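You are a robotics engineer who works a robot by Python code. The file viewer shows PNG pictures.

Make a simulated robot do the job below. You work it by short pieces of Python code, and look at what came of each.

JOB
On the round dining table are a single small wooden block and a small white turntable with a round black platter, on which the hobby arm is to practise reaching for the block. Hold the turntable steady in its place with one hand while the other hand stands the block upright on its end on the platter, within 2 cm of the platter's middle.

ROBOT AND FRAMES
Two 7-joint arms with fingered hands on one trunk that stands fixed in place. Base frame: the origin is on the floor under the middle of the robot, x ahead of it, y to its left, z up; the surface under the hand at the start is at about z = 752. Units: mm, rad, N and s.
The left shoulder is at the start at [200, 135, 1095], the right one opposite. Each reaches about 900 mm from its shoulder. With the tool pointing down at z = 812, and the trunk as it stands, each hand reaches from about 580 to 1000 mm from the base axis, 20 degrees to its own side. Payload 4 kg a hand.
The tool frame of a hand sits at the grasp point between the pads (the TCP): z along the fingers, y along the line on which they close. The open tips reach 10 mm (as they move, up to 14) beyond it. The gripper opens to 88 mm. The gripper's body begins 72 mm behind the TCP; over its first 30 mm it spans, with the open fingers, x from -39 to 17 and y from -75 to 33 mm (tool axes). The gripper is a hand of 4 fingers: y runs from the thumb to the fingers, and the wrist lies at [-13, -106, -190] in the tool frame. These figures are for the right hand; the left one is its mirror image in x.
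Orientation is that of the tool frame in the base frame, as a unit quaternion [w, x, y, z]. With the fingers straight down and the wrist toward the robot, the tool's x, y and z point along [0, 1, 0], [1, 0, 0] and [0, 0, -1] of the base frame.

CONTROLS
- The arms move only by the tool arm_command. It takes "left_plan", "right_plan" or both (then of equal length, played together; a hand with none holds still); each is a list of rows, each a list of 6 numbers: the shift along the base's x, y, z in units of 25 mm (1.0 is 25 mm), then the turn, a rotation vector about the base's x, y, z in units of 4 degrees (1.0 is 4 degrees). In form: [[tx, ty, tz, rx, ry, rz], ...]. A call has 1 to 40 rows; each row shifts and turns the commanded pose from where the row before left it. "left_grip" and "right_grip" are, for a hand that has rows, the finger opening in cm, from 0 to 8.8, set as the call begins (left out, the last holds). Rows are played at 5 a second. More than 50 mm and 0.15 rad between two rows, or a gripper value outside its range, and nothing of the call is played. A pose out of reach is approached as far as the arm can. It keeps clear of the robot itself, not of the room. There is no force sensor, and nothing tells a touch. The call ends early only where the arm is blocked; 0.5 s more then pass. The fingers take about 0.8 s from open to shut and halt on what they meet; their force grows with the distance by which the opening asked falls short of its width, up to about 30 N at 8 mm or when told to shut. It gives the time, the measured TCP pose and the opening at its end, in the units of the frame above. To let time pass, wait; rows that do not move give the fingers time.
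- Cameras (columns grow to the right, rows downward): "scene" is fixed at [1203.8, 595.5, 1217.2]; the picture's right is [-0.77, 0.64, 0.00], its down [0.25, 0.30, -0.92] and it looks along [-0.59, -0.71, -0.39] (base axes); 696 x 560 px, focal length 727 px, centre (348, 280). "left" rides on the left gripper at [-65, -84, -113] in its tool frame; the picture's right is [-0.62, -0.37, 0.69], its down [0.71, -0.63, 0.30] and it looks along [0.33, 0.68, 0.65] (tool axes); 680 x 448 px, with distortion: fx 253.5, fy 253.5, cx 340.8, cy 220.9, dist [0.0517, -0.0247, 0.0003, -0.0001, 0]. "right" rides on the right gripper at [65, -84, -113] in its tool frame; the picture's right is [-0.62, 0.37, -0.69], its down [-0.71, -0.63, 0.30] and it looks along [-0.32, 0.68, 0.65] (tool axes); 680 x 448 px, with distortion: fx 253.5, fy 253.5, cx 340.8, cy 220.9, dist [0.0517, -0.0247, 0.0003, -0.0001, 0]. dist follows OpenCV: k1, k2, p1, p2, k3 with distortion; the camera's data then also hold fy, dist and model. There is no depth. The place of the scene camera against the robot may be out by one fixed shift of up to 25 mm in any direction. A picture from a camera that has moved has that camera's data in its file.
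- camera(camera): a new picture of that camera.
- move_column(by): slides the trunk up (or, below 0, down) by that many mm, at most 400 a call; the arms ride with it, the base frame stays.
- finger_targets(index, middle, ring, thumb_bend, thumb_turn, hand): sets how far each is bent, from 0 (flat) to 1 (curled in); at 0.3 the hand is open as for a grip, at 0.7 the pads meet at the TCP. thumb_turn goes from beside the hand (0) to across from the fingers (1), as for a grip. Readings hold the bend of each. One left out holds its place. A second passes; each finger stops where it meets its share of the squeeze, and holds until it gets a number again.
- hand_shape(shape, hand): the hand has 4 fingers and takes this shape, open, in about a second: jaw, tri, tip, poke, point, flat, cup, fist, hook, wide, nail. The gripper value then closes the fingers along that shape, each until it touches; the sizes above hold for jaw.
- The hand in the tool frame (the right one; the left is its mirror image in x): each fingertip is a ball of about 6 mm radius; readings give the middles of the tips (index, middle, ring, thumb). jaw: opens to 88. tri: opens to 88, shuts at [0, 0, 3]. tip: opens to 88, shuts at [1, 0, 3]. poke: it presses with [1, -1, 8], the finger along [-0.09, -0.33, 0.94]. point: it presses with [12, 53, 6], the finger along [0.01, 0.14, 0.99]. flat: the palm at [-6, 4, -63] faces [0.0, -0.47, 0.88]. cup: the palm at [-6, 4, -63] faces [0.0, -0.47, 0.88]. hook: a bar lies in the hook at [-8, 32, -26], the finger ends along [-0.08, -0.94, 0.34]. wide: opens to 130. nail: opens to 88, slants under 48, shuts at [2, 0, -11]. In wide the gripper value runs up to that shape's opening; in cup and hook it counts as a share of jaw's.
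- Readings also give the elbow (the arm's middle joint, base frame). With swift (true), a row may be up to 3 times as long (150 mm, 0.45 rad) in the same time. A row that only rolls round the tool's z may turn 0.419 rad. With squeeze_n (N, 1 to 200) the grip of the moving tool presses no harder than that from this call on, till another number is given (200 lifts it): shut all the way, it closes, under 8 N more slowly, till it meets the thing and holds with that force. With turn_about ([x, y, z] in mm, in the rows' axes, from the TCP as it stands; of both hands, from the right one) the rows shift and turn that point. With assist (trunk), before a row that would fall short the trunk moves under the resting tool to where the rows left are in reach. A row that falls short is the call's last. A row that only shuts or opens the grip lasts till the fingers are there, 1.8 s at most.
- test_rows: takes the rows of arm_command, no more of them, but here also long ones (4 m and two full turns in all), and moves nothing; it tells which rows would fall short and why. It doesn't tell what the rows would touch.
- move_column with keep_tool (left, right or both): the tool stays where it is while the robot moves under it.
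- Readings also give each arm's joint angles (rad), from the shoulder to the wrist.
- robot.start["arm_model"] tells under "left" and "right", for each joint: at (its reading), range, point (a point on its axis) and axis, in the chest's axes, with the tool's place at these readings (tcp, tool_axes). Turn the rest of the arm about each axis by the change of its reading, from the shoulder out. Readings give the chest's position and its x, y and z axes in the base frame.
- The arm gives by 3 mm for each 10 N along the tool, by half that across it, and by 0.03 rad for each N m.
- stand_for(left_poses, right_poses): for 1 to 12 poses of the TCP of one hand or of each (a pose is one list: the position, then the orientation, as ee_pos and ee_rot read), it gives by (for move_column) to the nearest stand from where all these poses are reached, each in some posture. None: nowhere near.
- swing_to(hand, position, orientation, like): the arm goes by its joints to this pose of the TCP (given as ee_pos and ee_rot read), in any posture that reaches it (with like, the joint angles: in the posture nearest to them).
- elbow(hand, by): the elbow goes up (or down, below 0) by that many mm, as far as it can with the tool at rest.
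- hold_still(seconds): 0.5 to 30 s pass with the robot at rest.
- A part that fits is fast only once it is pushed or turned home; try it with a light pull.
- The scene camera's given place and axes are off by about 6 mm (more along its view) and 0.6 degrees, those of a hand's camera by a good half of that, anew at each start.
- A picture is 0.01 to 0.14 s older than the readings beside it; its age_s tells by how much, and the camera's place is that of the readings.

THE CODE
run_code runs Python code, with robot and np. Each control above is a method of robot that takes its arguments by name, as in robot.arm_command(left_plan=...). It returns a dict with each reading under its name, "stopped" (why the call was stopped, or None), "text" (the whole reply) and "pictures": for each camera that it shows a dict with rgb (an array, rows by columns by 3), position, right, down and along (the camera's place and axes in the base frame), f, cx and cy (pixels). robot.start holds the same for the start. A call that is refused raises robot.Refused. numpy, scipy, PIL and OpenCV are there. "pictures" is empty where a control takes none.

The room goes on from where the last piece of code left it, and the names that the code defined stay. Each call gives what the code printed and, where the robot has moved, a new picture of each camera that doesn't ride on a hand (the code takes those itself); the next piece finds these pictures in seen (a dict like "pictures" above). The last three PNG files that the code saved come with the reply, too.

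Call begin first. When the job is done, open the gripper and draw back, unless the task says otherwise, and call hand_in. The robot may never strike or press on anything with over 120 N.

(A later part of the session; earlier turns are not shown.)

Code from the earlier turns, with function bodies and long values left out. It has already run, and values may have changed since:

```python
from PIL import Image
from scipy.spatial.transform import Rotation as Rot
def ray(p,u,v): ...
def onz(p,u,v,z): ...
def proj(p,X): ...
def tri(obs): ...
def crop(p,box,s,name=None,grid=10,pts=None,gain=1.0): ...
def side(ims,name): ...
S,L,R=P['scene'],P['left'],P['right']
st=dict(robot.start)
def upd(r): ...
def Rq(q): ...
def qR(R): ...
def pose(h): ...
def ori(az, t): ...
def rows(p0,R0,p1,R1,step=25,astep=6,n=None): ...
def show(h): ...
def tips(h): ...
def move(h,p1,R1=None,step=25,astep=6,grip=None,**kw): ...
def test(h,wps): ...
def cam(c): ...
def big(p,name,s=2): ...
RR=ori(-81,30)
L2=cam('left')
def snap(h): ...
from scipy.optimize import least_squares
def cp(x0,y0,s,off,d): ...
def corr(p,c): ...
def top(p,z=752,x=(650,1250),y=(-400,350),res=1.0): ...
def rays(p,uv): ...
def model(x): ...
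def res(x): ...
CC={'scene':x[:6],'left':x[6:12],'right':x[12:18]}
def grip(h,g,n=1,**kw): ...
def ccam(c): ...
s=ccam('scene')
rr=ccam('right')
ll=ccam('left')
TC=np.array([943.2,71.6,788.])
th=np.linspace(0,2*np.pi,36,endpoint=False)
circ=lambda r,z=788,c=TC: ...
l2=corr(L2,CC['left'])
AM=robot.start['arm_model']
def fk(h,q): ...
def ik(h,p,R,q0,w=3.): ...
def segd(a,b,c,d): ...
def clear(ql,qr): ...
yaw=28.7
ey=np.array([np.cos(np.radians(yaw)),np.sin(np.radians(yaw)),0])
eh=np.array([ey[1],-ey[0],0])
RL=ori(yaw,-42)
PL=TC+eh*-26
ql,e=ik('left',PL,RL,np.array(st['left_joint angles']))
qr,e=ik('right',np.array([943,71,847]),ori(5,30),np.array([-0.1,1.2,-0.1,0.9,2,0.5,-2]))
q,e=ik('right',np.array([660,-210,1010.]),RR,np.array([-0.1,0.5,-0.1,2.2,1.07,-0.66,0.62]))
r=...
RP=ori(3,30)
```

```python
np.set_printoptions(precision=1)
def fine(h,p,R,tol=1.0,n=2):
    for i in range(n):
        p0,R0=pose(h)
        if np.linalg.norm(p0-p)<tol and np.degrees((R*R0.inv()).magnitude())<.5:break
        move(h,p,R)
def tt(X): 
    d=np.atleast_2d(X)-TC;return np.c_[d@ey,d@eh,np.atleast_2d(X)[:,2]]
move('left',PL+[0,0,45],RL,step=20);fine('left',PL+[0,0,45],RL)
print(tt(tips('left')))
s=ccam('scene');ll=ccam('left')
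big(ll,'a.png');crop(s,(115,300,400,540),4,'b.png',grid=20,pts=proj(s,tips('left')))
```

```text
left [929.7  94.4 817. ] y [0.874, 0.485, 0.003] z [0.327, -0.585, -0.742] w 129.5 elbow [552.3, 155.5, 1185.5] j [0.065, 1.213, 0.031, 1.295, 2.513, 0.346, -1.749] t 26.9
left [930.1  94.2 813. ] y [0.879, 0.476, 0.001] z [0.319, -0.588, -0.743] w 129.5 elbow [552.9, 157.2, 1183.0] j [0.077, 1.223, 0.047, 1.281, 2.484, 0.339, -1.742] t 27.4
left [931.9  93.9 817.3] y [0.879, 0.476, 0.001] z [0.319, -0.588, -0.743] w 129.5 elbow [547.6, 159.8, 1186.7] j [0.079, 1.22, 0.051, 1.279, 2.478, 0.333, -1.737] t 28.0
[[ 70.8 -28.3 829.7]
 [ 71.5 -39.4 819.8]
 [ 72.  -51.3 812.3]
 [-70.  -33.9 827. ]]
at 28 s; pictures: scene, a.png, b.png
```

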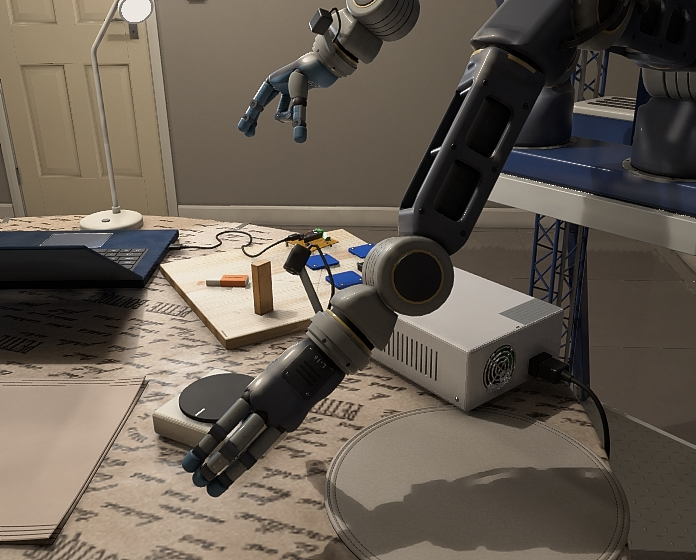

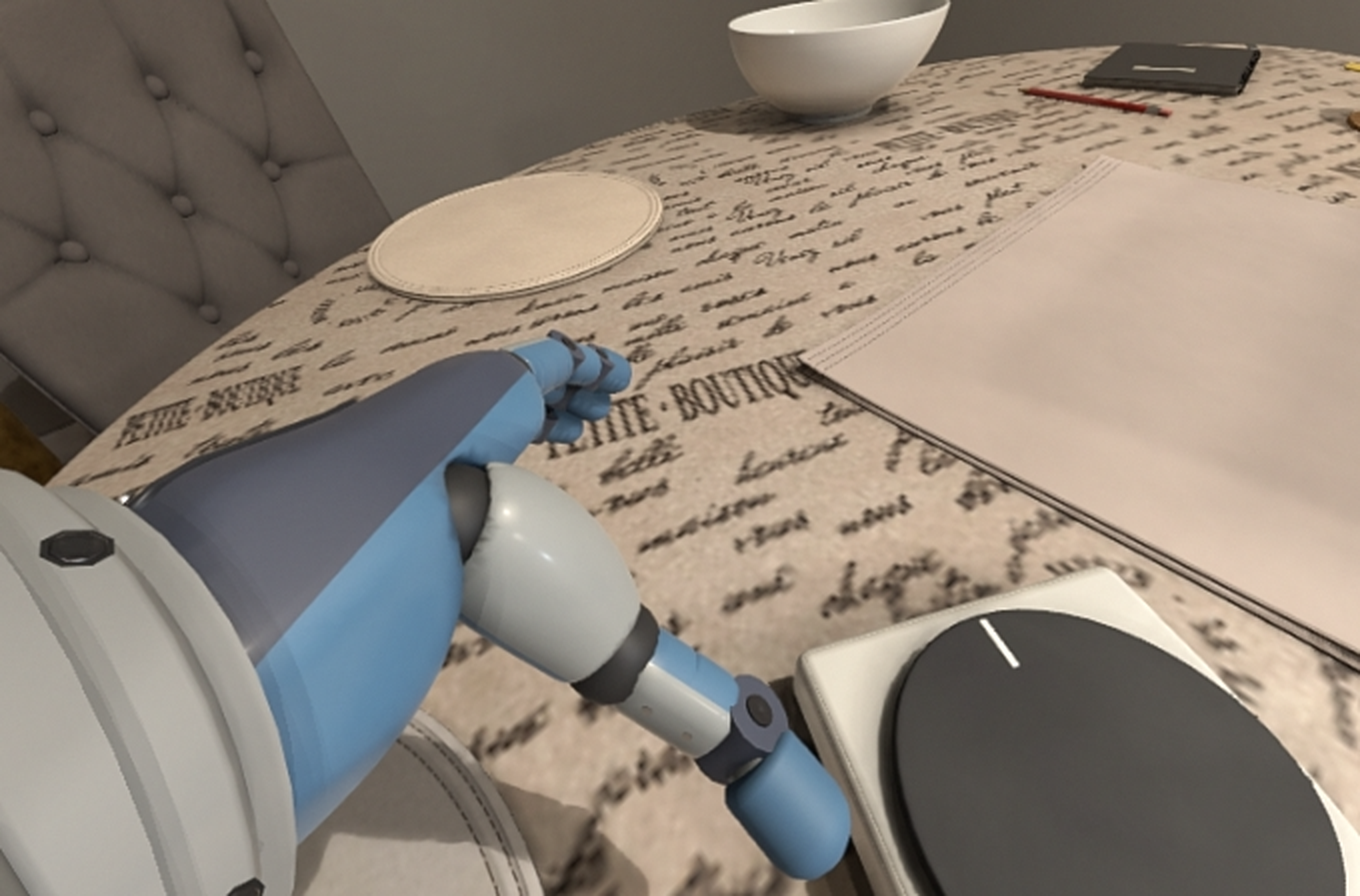

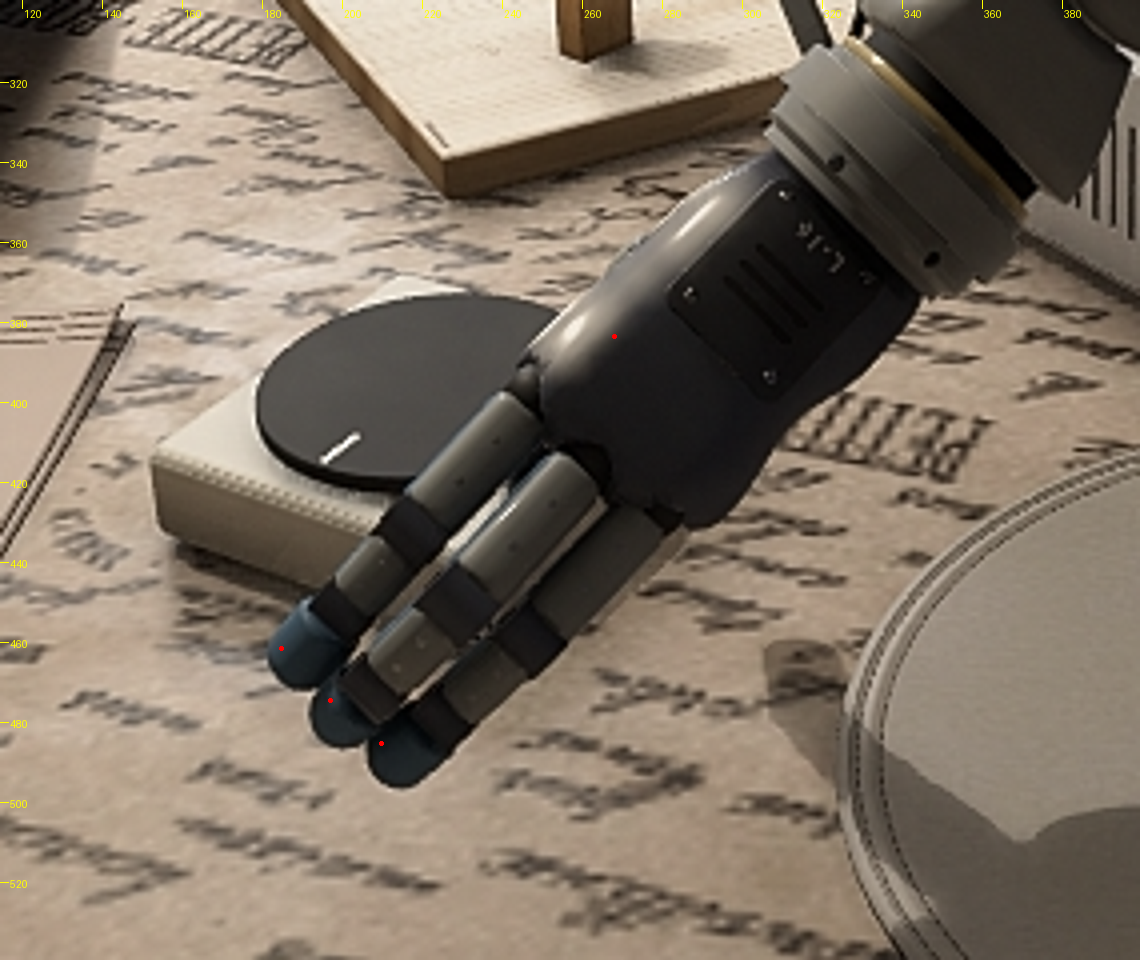

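```python
s0=s
r=upd(robot.hold_still(seconds=2))
s=ccam('scene');ll=ccam('left');rr=ccam('right')
print('A',onz(s,152,414,779),onz(ll,553,283,779),tri([(s,152,414),(ll,553,283)]))
print('B',onz(ll,399,329,779))
print('D',onz(s,213,368.5,779))
print('mark',tri([(s,195,414.5),(ll,491,310)]),tri([(s,204,408),(ll,508.5,333)]))
d=np.abs(s['rgb'].astype(int)-s0['rgb'].astype(int)).sum(2);d2=np.abs(s['rgb'].astype(int)-S['rgb'].astype(int)).sum(2)
side([Image.fromarray(np.clip(d*2,0,255).astype(np.uint8)),Image.fromarray(np.clip(d2*2,0,255).astype(np.uint8))],'a.png')
big(ll,'b.png');big(rr,'c.png')
```

```text
A [950.1 -30.8 779. ] [949.  -35.3 779. ] (array([949.1, -35.2, 777.3]), [1.2, 1.2])
B [909.5  65.1 779. ]
D [852.2 -72.5 779. ]
mark (array([921.9,  11.9, 787.5]), [0.4, 0.4]) (array([908.8,   6.8, 787.4]), [0.7, 0.7])
at 30 s; pictures: scene, a.png, b.png, c.png
```

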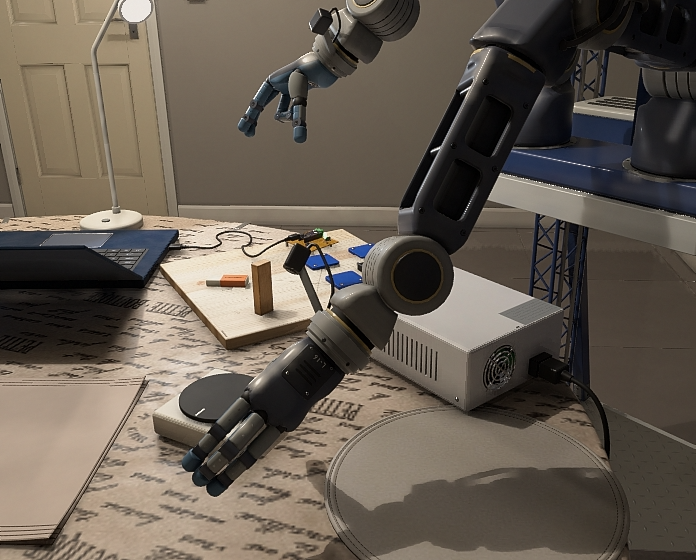

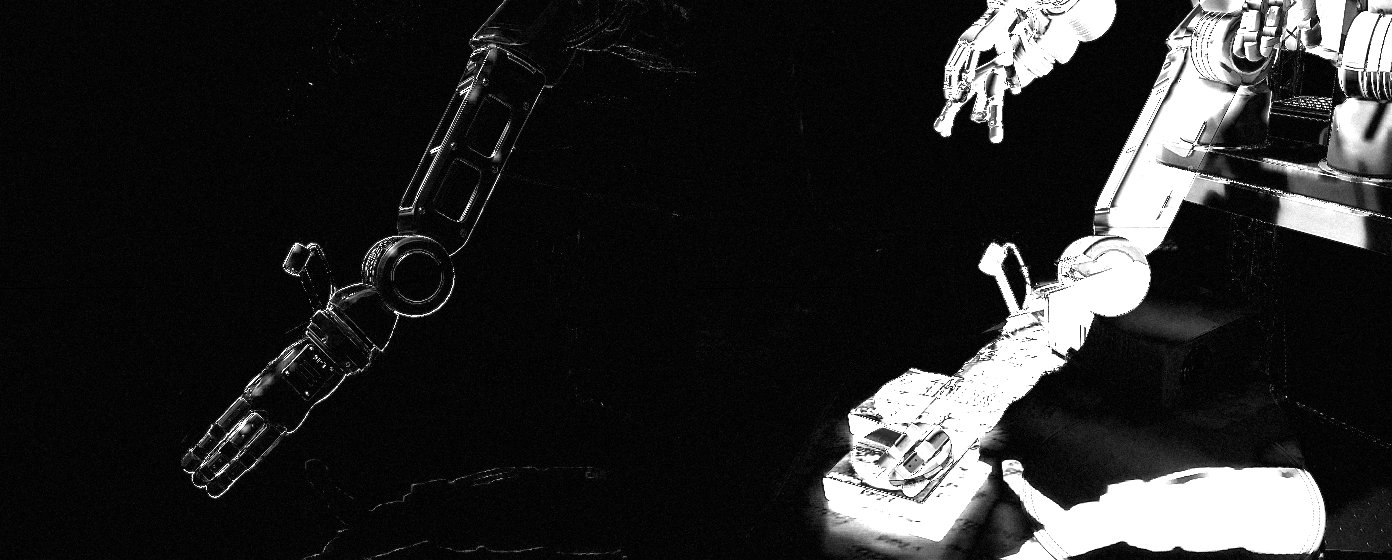

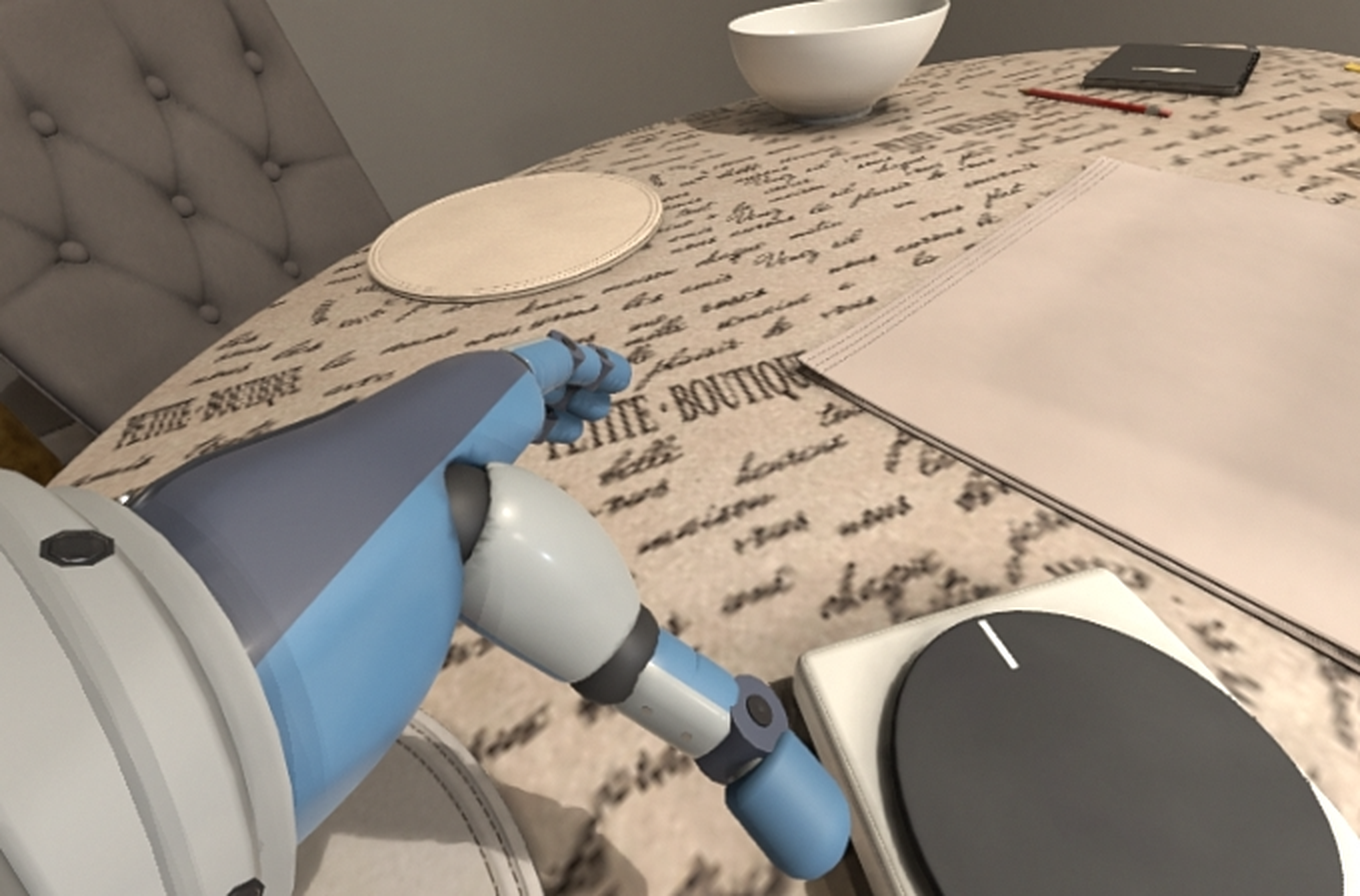

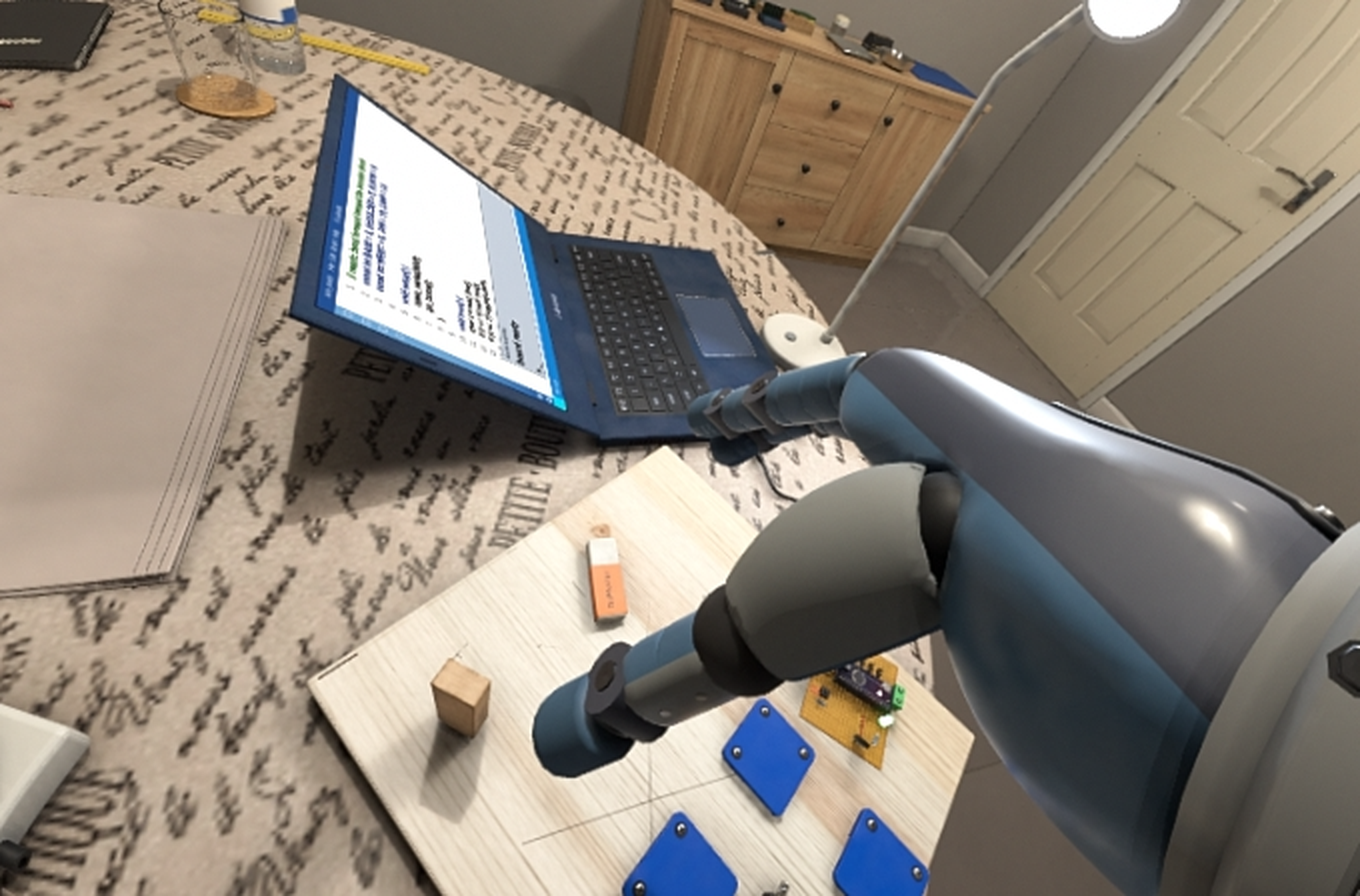

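```python
move('left',(900,100,890),ori(22,-38))
la=ccam('left');sa=ccam('scene')
move('left',(850,60,890),ori(22,-38))
lb=ccam('left');sb=ccam('scene')
Sc,Lc,Rc=corr(S,CC['scene']),corr(L,CC['left']),corr(R,CC['right']) if isinstance(R,dict) else None
print('PS',tri([(Sc,468,352),(Lc,492.5,246.5)]),tri([(Sc,351,292),(Lc,632,135),(Rc,89,82)]))
def ttbox(c,yaw,z=779,w=105.6):
    Rt=Rot.from_euler('z',yaw,degrees=True);return np.array([np.r_[c[:2],z]+Rt.apply([sx*w/2,sy*w/2,0]) for sx,sy in [(1,-1),(1,1),(-1,1),(-1,-1)]])
c1=np.array([880,-3.5,788]);pts=np.r_[ttbox(c1,21.7),circ(47,788,c1)]
def around(p,X,m=12):
    uv=proj(p,X);a=np.floor(uv.min(0)-m).astype(int);b=np.ceil(uv.max(0)+m).astype(int);return (int(a[0]),int(a[1]),int(b[0]),int(b[1]))
for p,n in((la,'a.png'),(lb,'b.png'),(sa,'c.png')):
    bx=around(p,pts);print(bx);crop(p,bx,6,n,pts=proj(p,pts))
```

```text
left [901.2  97.  889. ] y [0.925, 0.38, 0.006] z [0.238, -0.568, -0.788] w 129.5 elbow [519.2, 190.8, 1252.7] j [0.194, 1.009, 0.192, 1.456, 2.217, 0.236, -1.693] t 31.3
left [849.9  61.5 890.4] y [0.929, 0.369, -0.004] z [0.227, -0.578, -0.784] w 129.5 elbow [503.6, 142.8, 1288.9] j [0.037, 0.906, 0.033, 1.691, 2.485, 0.393, -1.833] t 32.3
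PS (array([672.4, 162.1, 831.5]), [0.6, 0.6]) (array([667.2, -42.2, 832.9]), [2.3, 0.8, 1.7])
(392, 263, 637, 489)
(348, 226, 539, 393)
(140, 356, 303, 452)
at 32 s; pictures: scene, a.png, b.png, c.png
```

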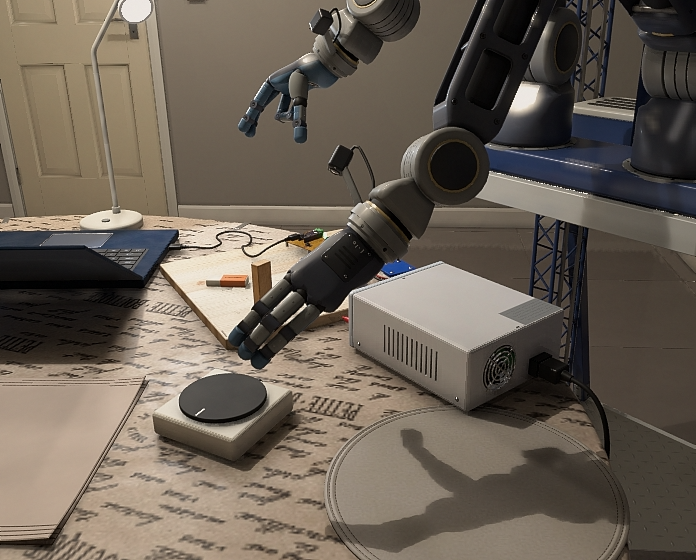

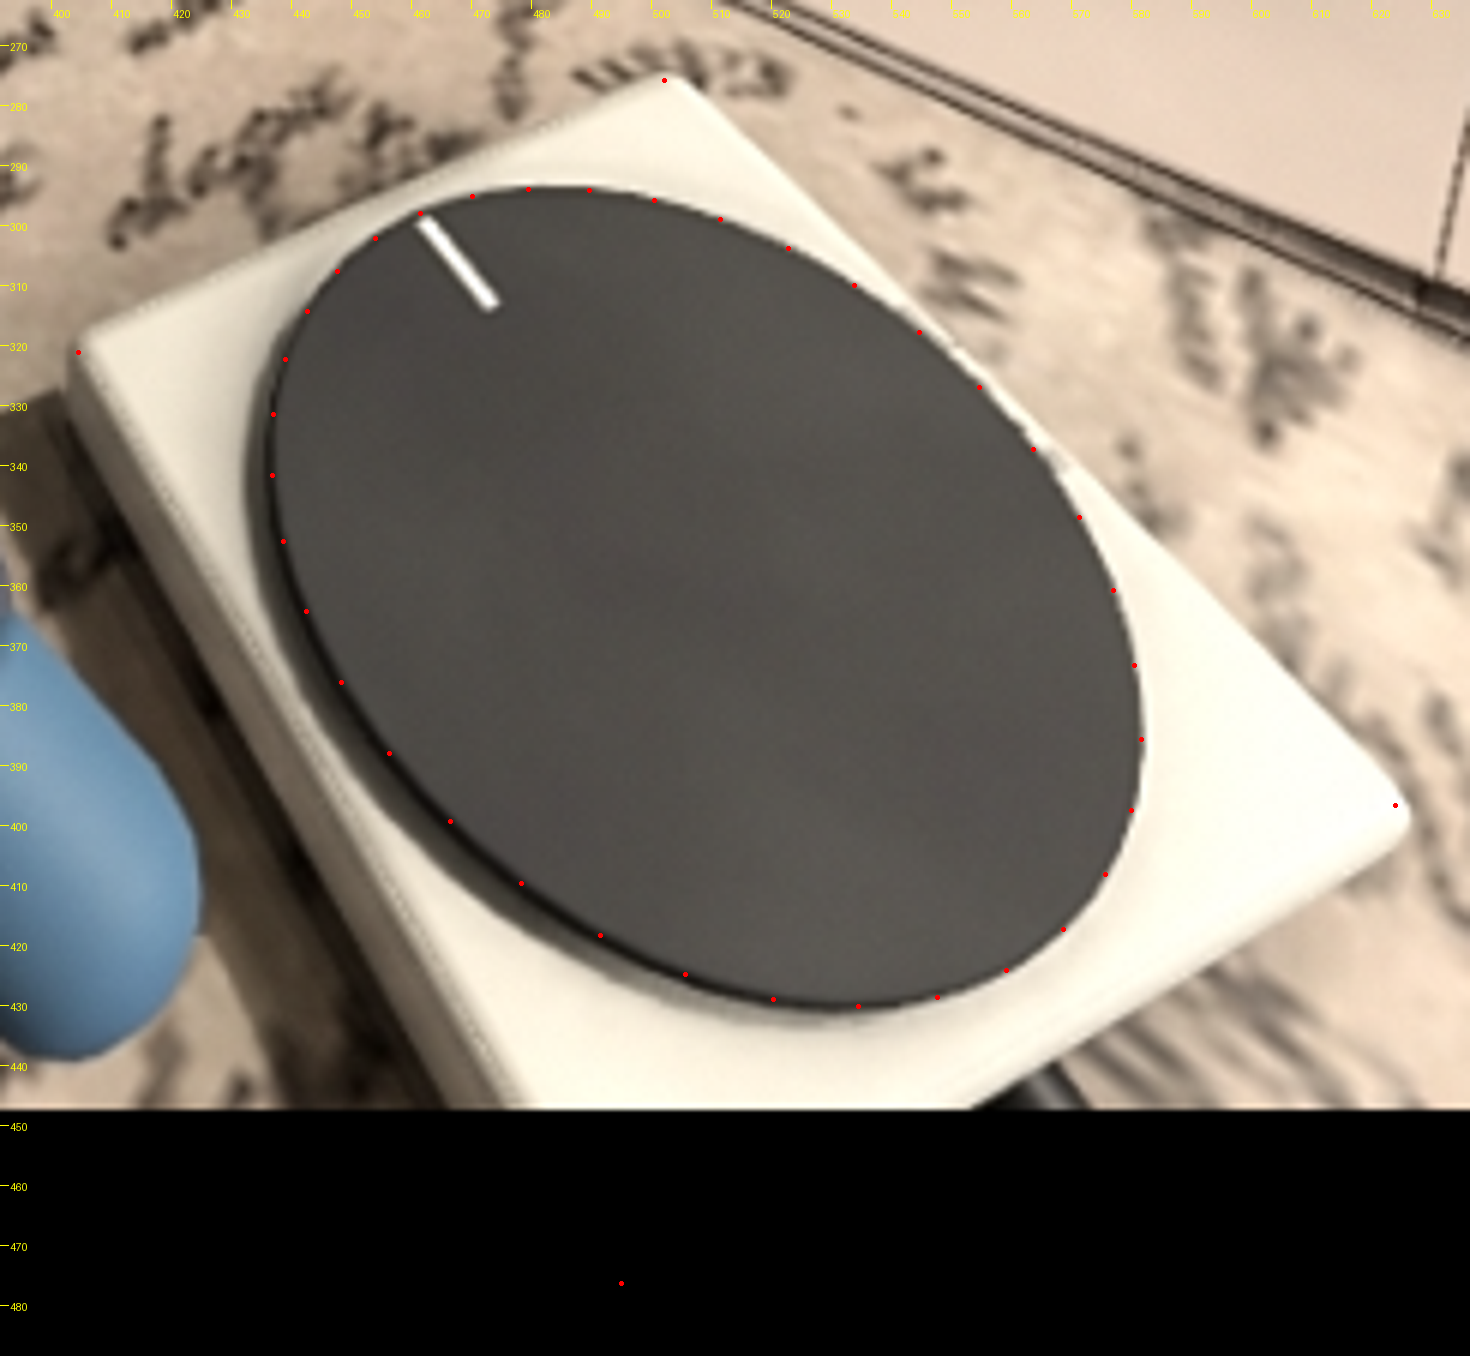

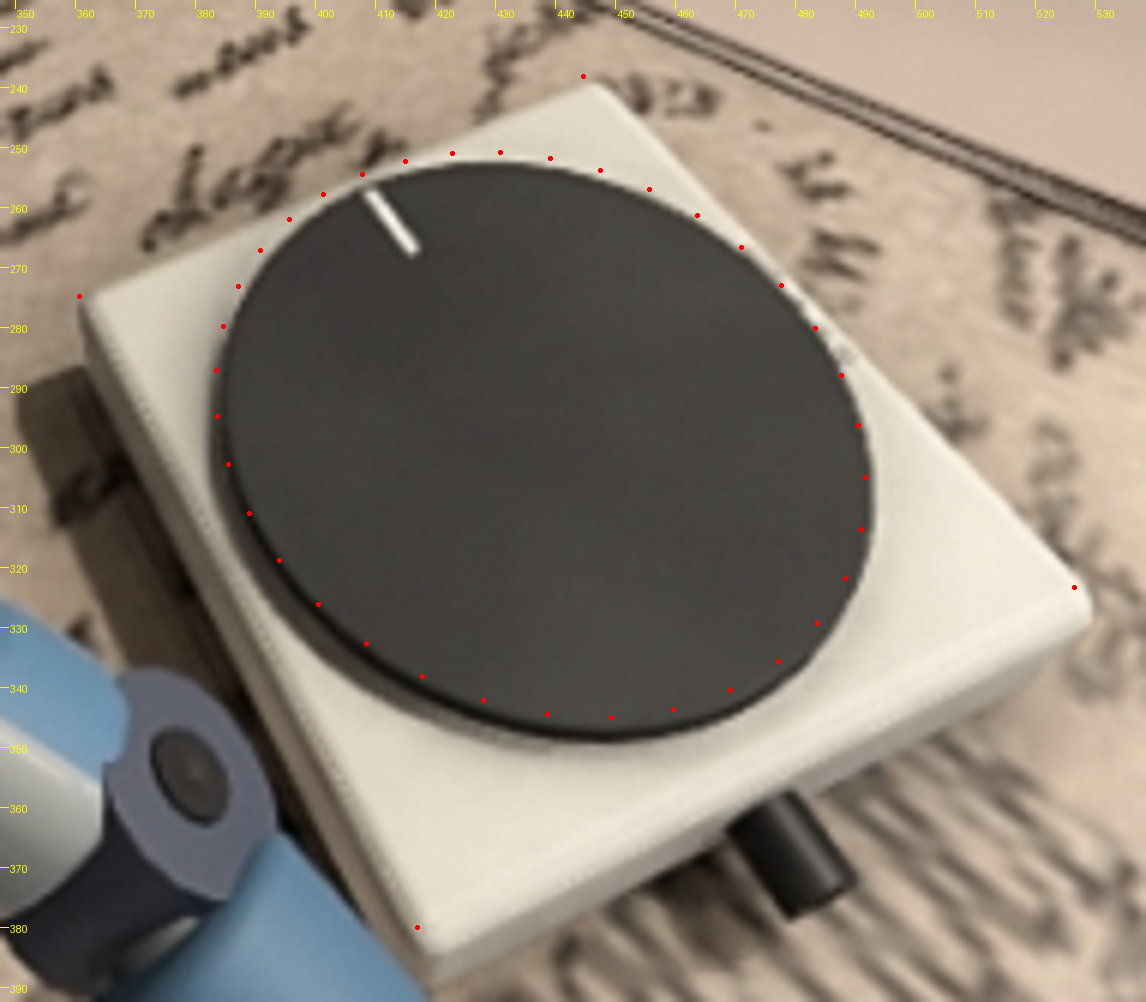

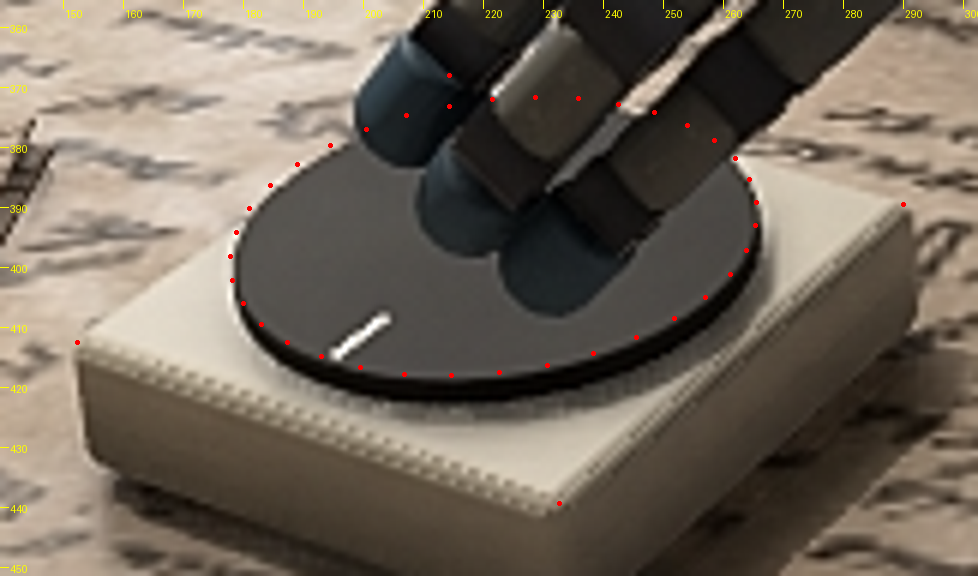

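```python
def move(h,p1,R1=None,step=25,astep=6,grip=None,settle=2,**kw):
    p0,R0=pose(h)
    if R1 is None:R1=R0
    a={h+'_plan':rows(p0,R0,p1,R1,step,astep)+[[0]*6]*settle}
    if grip is not None:a[h+'_grip']=grip
    r=upd(robot.arm_command(**a,**kw))
    if r['stopped']:print('STOPPED',r['stopped'])
    show(h);return r
TC=np.array([879.5,-3.7,787.5]);yaw=21.7
ey=np.array([np.cos(np.radians(yaw)),np.sin(np.radians(yaw)),0]);eh=np.array([ey[1],-ey[0],0])
RL=ori(yaw,-40);PL=TC+eh*-26;PL[2]=770
test('left',[(PL+[0,0,40],RL),(PL,RL)])
move('left',PL+[0,0,40],RL,step=15)
print(PL,tt(pose('left')[0]));print(tt(tips('left')))
s=ccam('scene');ll=ccam('left')
pts=np.r_[ttbox(TC,yaw),circ(47,787.5,TC)]
crop(ll,(240,130,680,448),3,'a.png',pts=proj(ll,pts),grid=20);crop(s,(130,300,400,480),5,'b.png',grid=20,pts=proj(s,pts))
```

```text
every row is in reach
left fingertips at the last pose, as now bent (base frame): [[934.0, 51.0, 781.0], [931.0, 61.0, 772.0], [926.0, 73.0, 765.0], [801.0, 3.0, 779.0]]
left [871.   21.  808.9] y [0.93, 0.368, 0.002] z [0.236, -0.591, -0.772] w 129.5 elbow [541.8, 105.8, 1216.3] j [-0.086, 1.131, -0.038, 1.529, 2.641, 0.471, -1.88] t 34.1
[869.9  20.5 770. ] [[  1.2 -26.1 808.9]]
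[[ 71.2 -29.1 821.5]
 [ 71.8 -40.6 812.2]
 [ 72.4 -52.9 805.2]
 [-69.6 -34.4 818.8]]
at 34 s; pictures: scene, a.png, b.png
```

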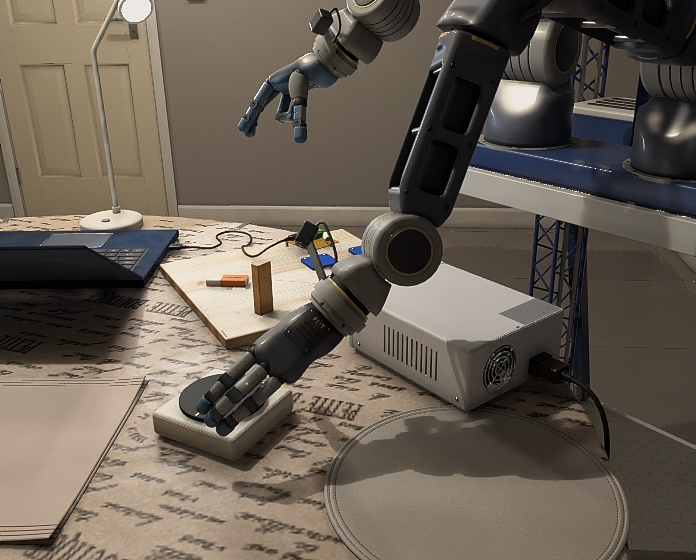

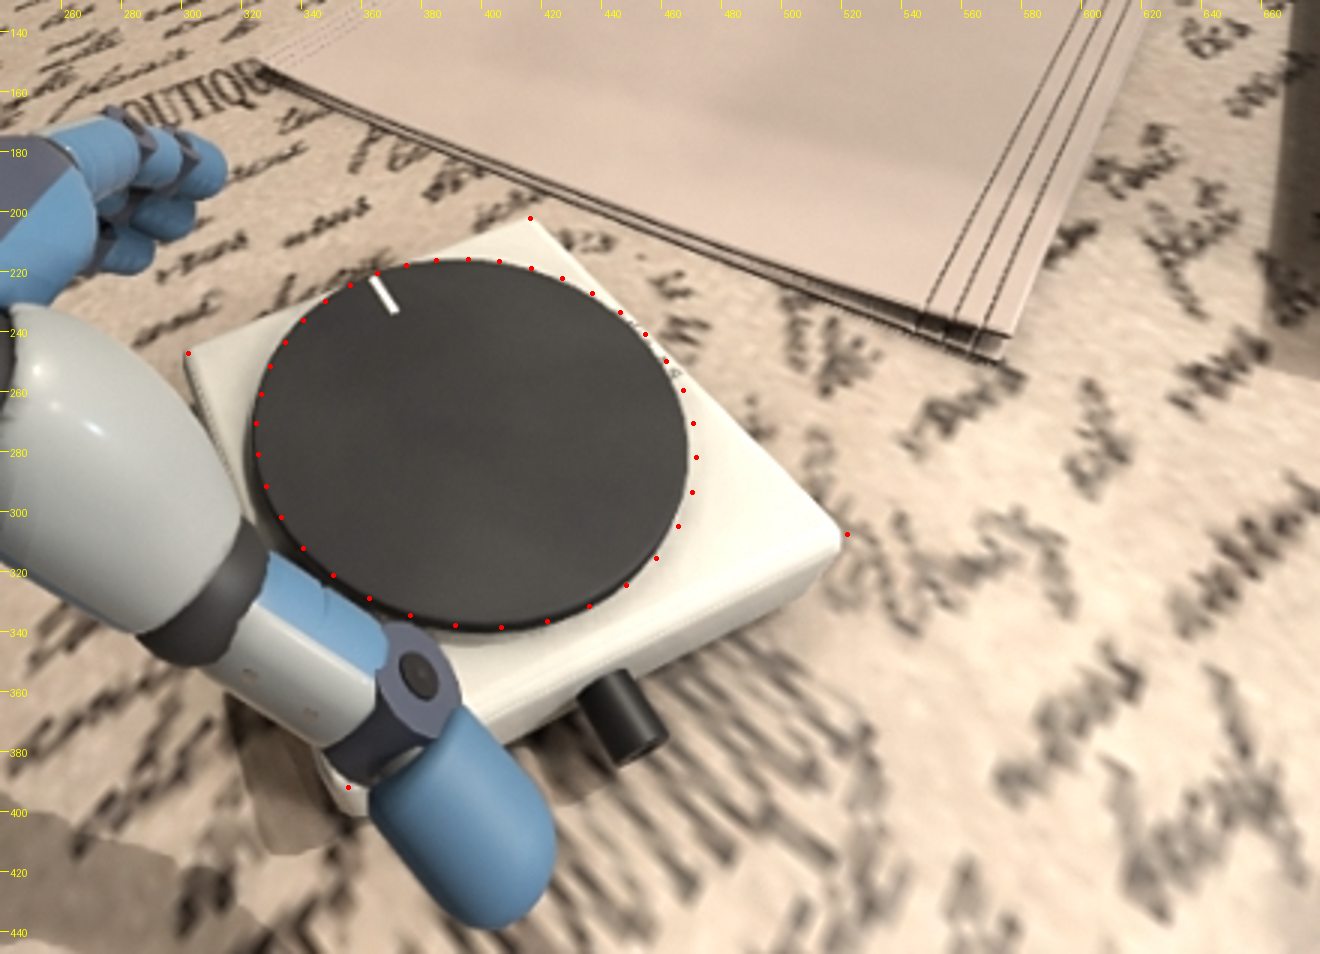

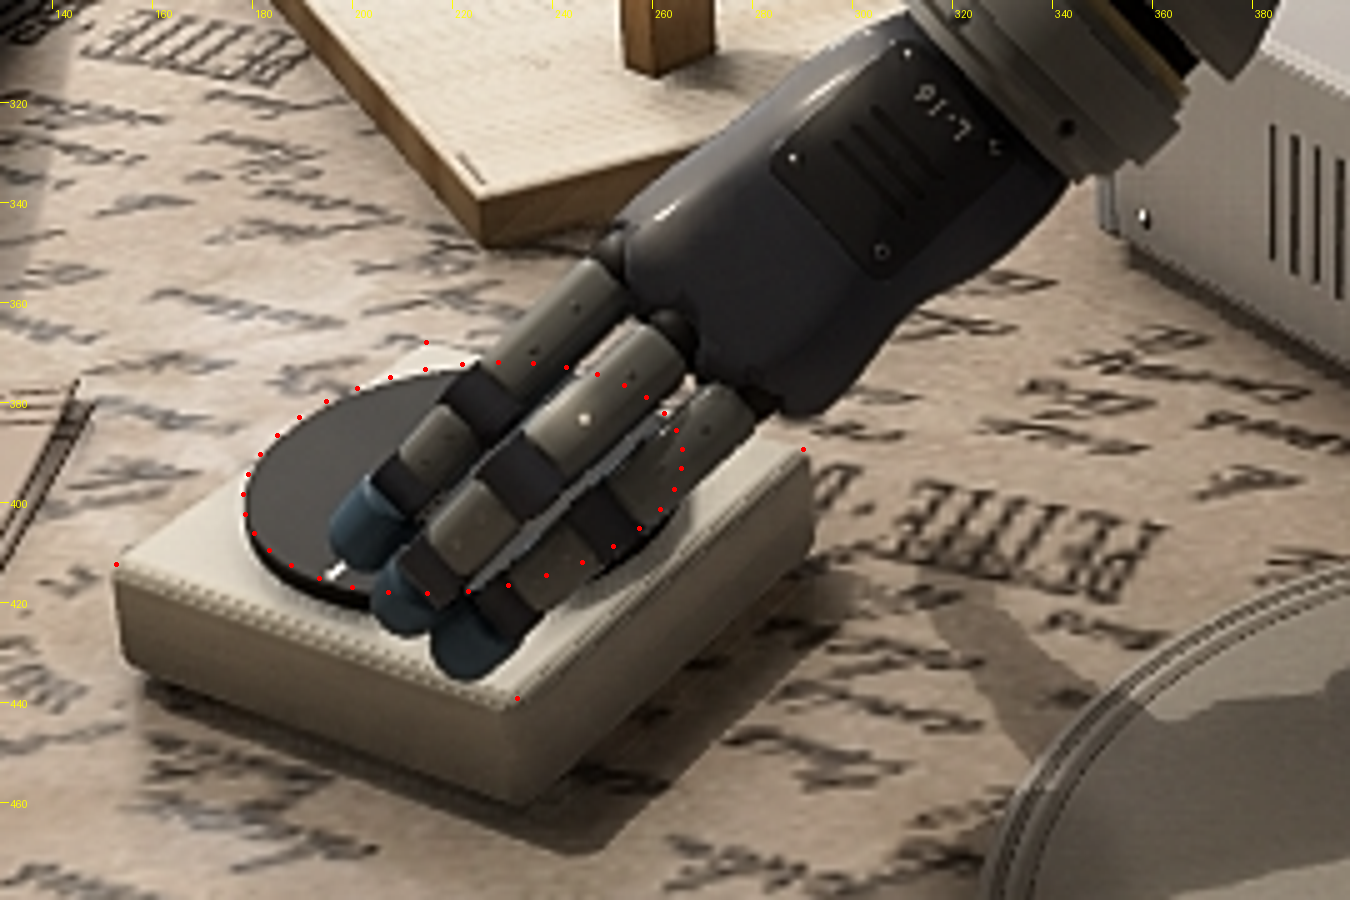

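```python
RL=ori(yaw,-35);PL=TC+eh*-25.5;PL[2]=771
test('left',[(PL+[0,0,20],RL),(PL,RL)])
move('left',PL+[0,0,18],RL,step=7,astep=2)
print(tt(pose('left')[0]));print(tt(tips('left')))
s=ccam('scene');ll=ccam('left')
crop(ll,(240,130,680,448),3,'a.png',pts=proj(ll,pts),grid=20);crop(s,(130,300,400,480),5,'b.png',grid=20,pts=proj(s,pts))
```

```text
every row is in reach
left fingertips at the last pose, as now bent (base frame): [[933.0, 48.0, 784.0], [930.0, 59.0, 776.0], [925.0, 71.0, 769.0], [801.0, 0.0, 782.0]]
left [868.8  19.8 789.8] y [0.928, 0.373, -0.001] z [0.216, -0.539, -0.814] w 129.5 elbow [544.7, 87.4, 1203.0] j [-0.14, 1.164, -0.089, 1.494, 2.683, 0.419, -1.897] t 35.2
[[ -1.3 -25.8 789.8]]
[[ 68.8 -28.3 802.4]
 [ 69.3 -40.4 793.8]
 [ 69.8 -53.1 787.7]
 [-72.1 -33.  800.5]]
at 35 s; pictures: scene, a.png, b.png
```

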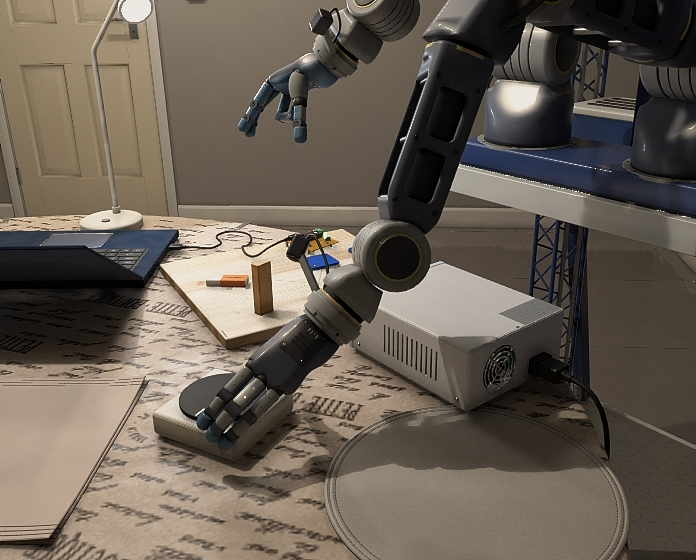

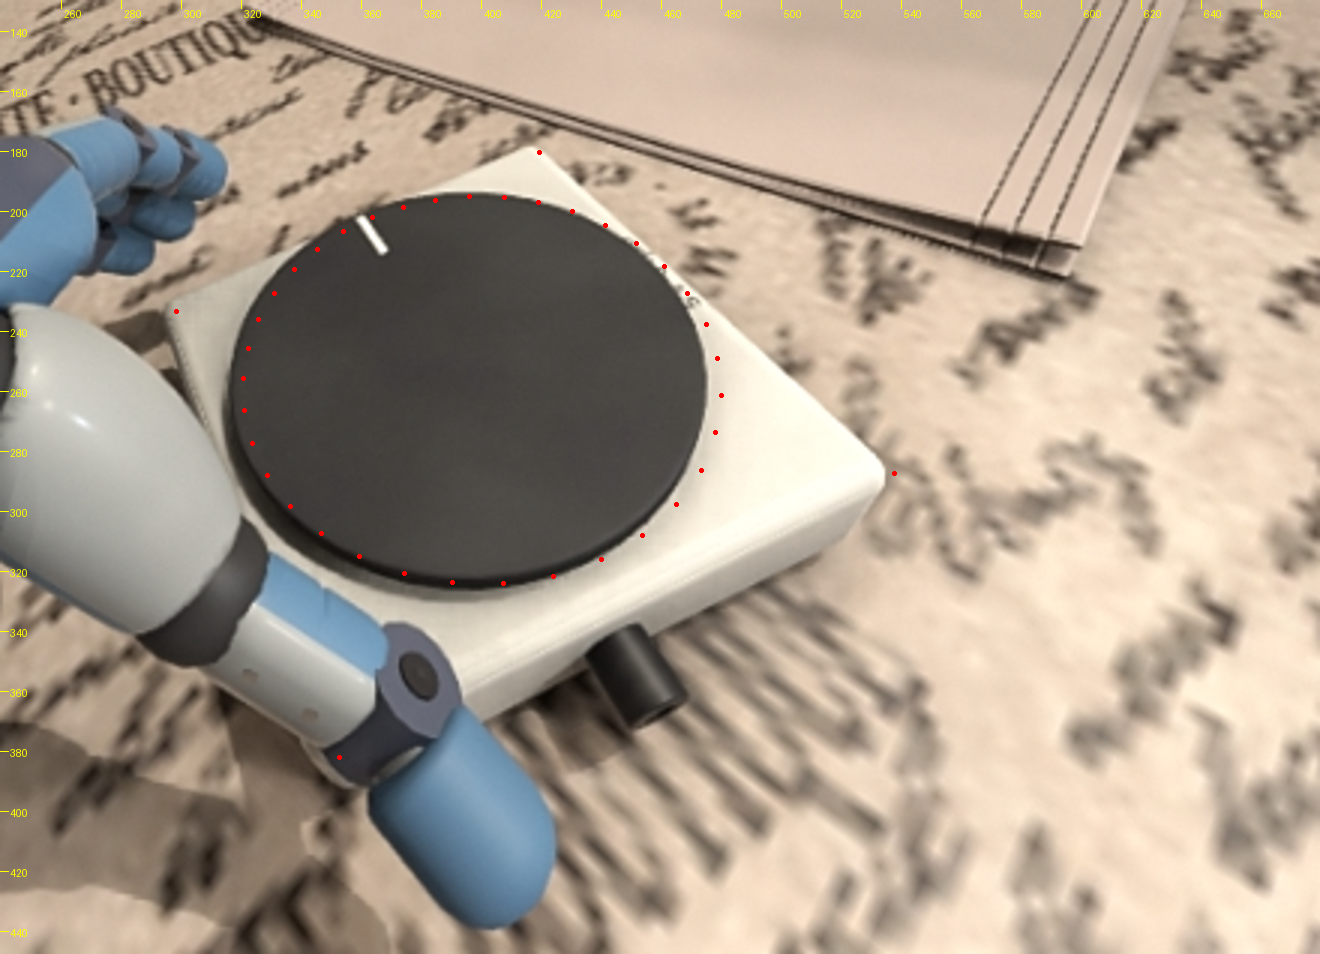

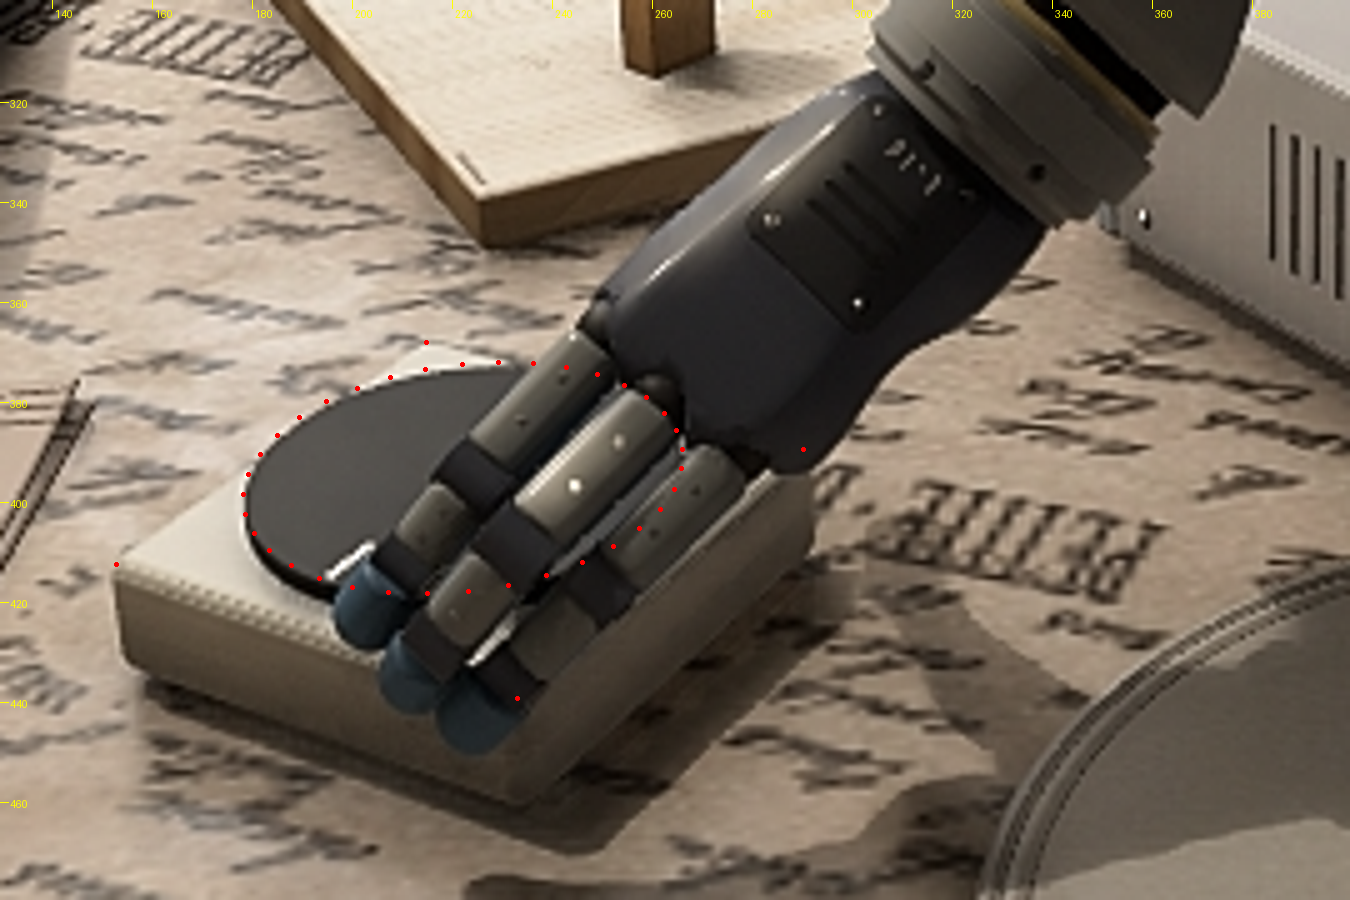

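```python
def nudge(h,d,n=None,step=6,settle=2,**kw):
    d=np.array(d,float);n=n or int(max(1,np.ceil(np.linalg.norm(d)/step)))
    r=upd(robot.arm_command(**{h+'_plan':[[float(a) for a in d/n/25]+[0,0,0]]*n+[[0]*6]*settle},**kw))
    if r['stopped']:print('STOPPED',r['stopped'])
    show(h);return r
nudge('left',1.2*ey-0.5*eh+[0,0,-18.3])
print(tt(pose('left')[0]));print(tt(tips('left')))
s=ccam('scene');ll=ccam('left');ll_pre=ll;s_pre=s
crop(ll,(240,130,680,448),3,'a.png',pts=proj(ll,pts),grid=20);crop(s,(130,300,400,480),5,'b.png',grid=20,pts=proj(s,pts))
```

```text
left [870.2  21.7 770.5] y [0.928, 0.373, -0.001] z [0.216, -0.539, -0.814] w 130.2 elbow [546.5, 91.2, 1186.8] j [-0.133, 1.21, -0.084, 1.463, 2.7, 0.431, -1.918] t 36.8
[[  0.8 -27.  770.5]]
[[ 70.8 -29.5 783.1]
 [ 71.3 -41.6 774.5]
 [ 71.8 -54.4 768.4]
 [-70.1 -34.3 781.2]]
at 37 s; pictures: scene, a.png, b.png
```

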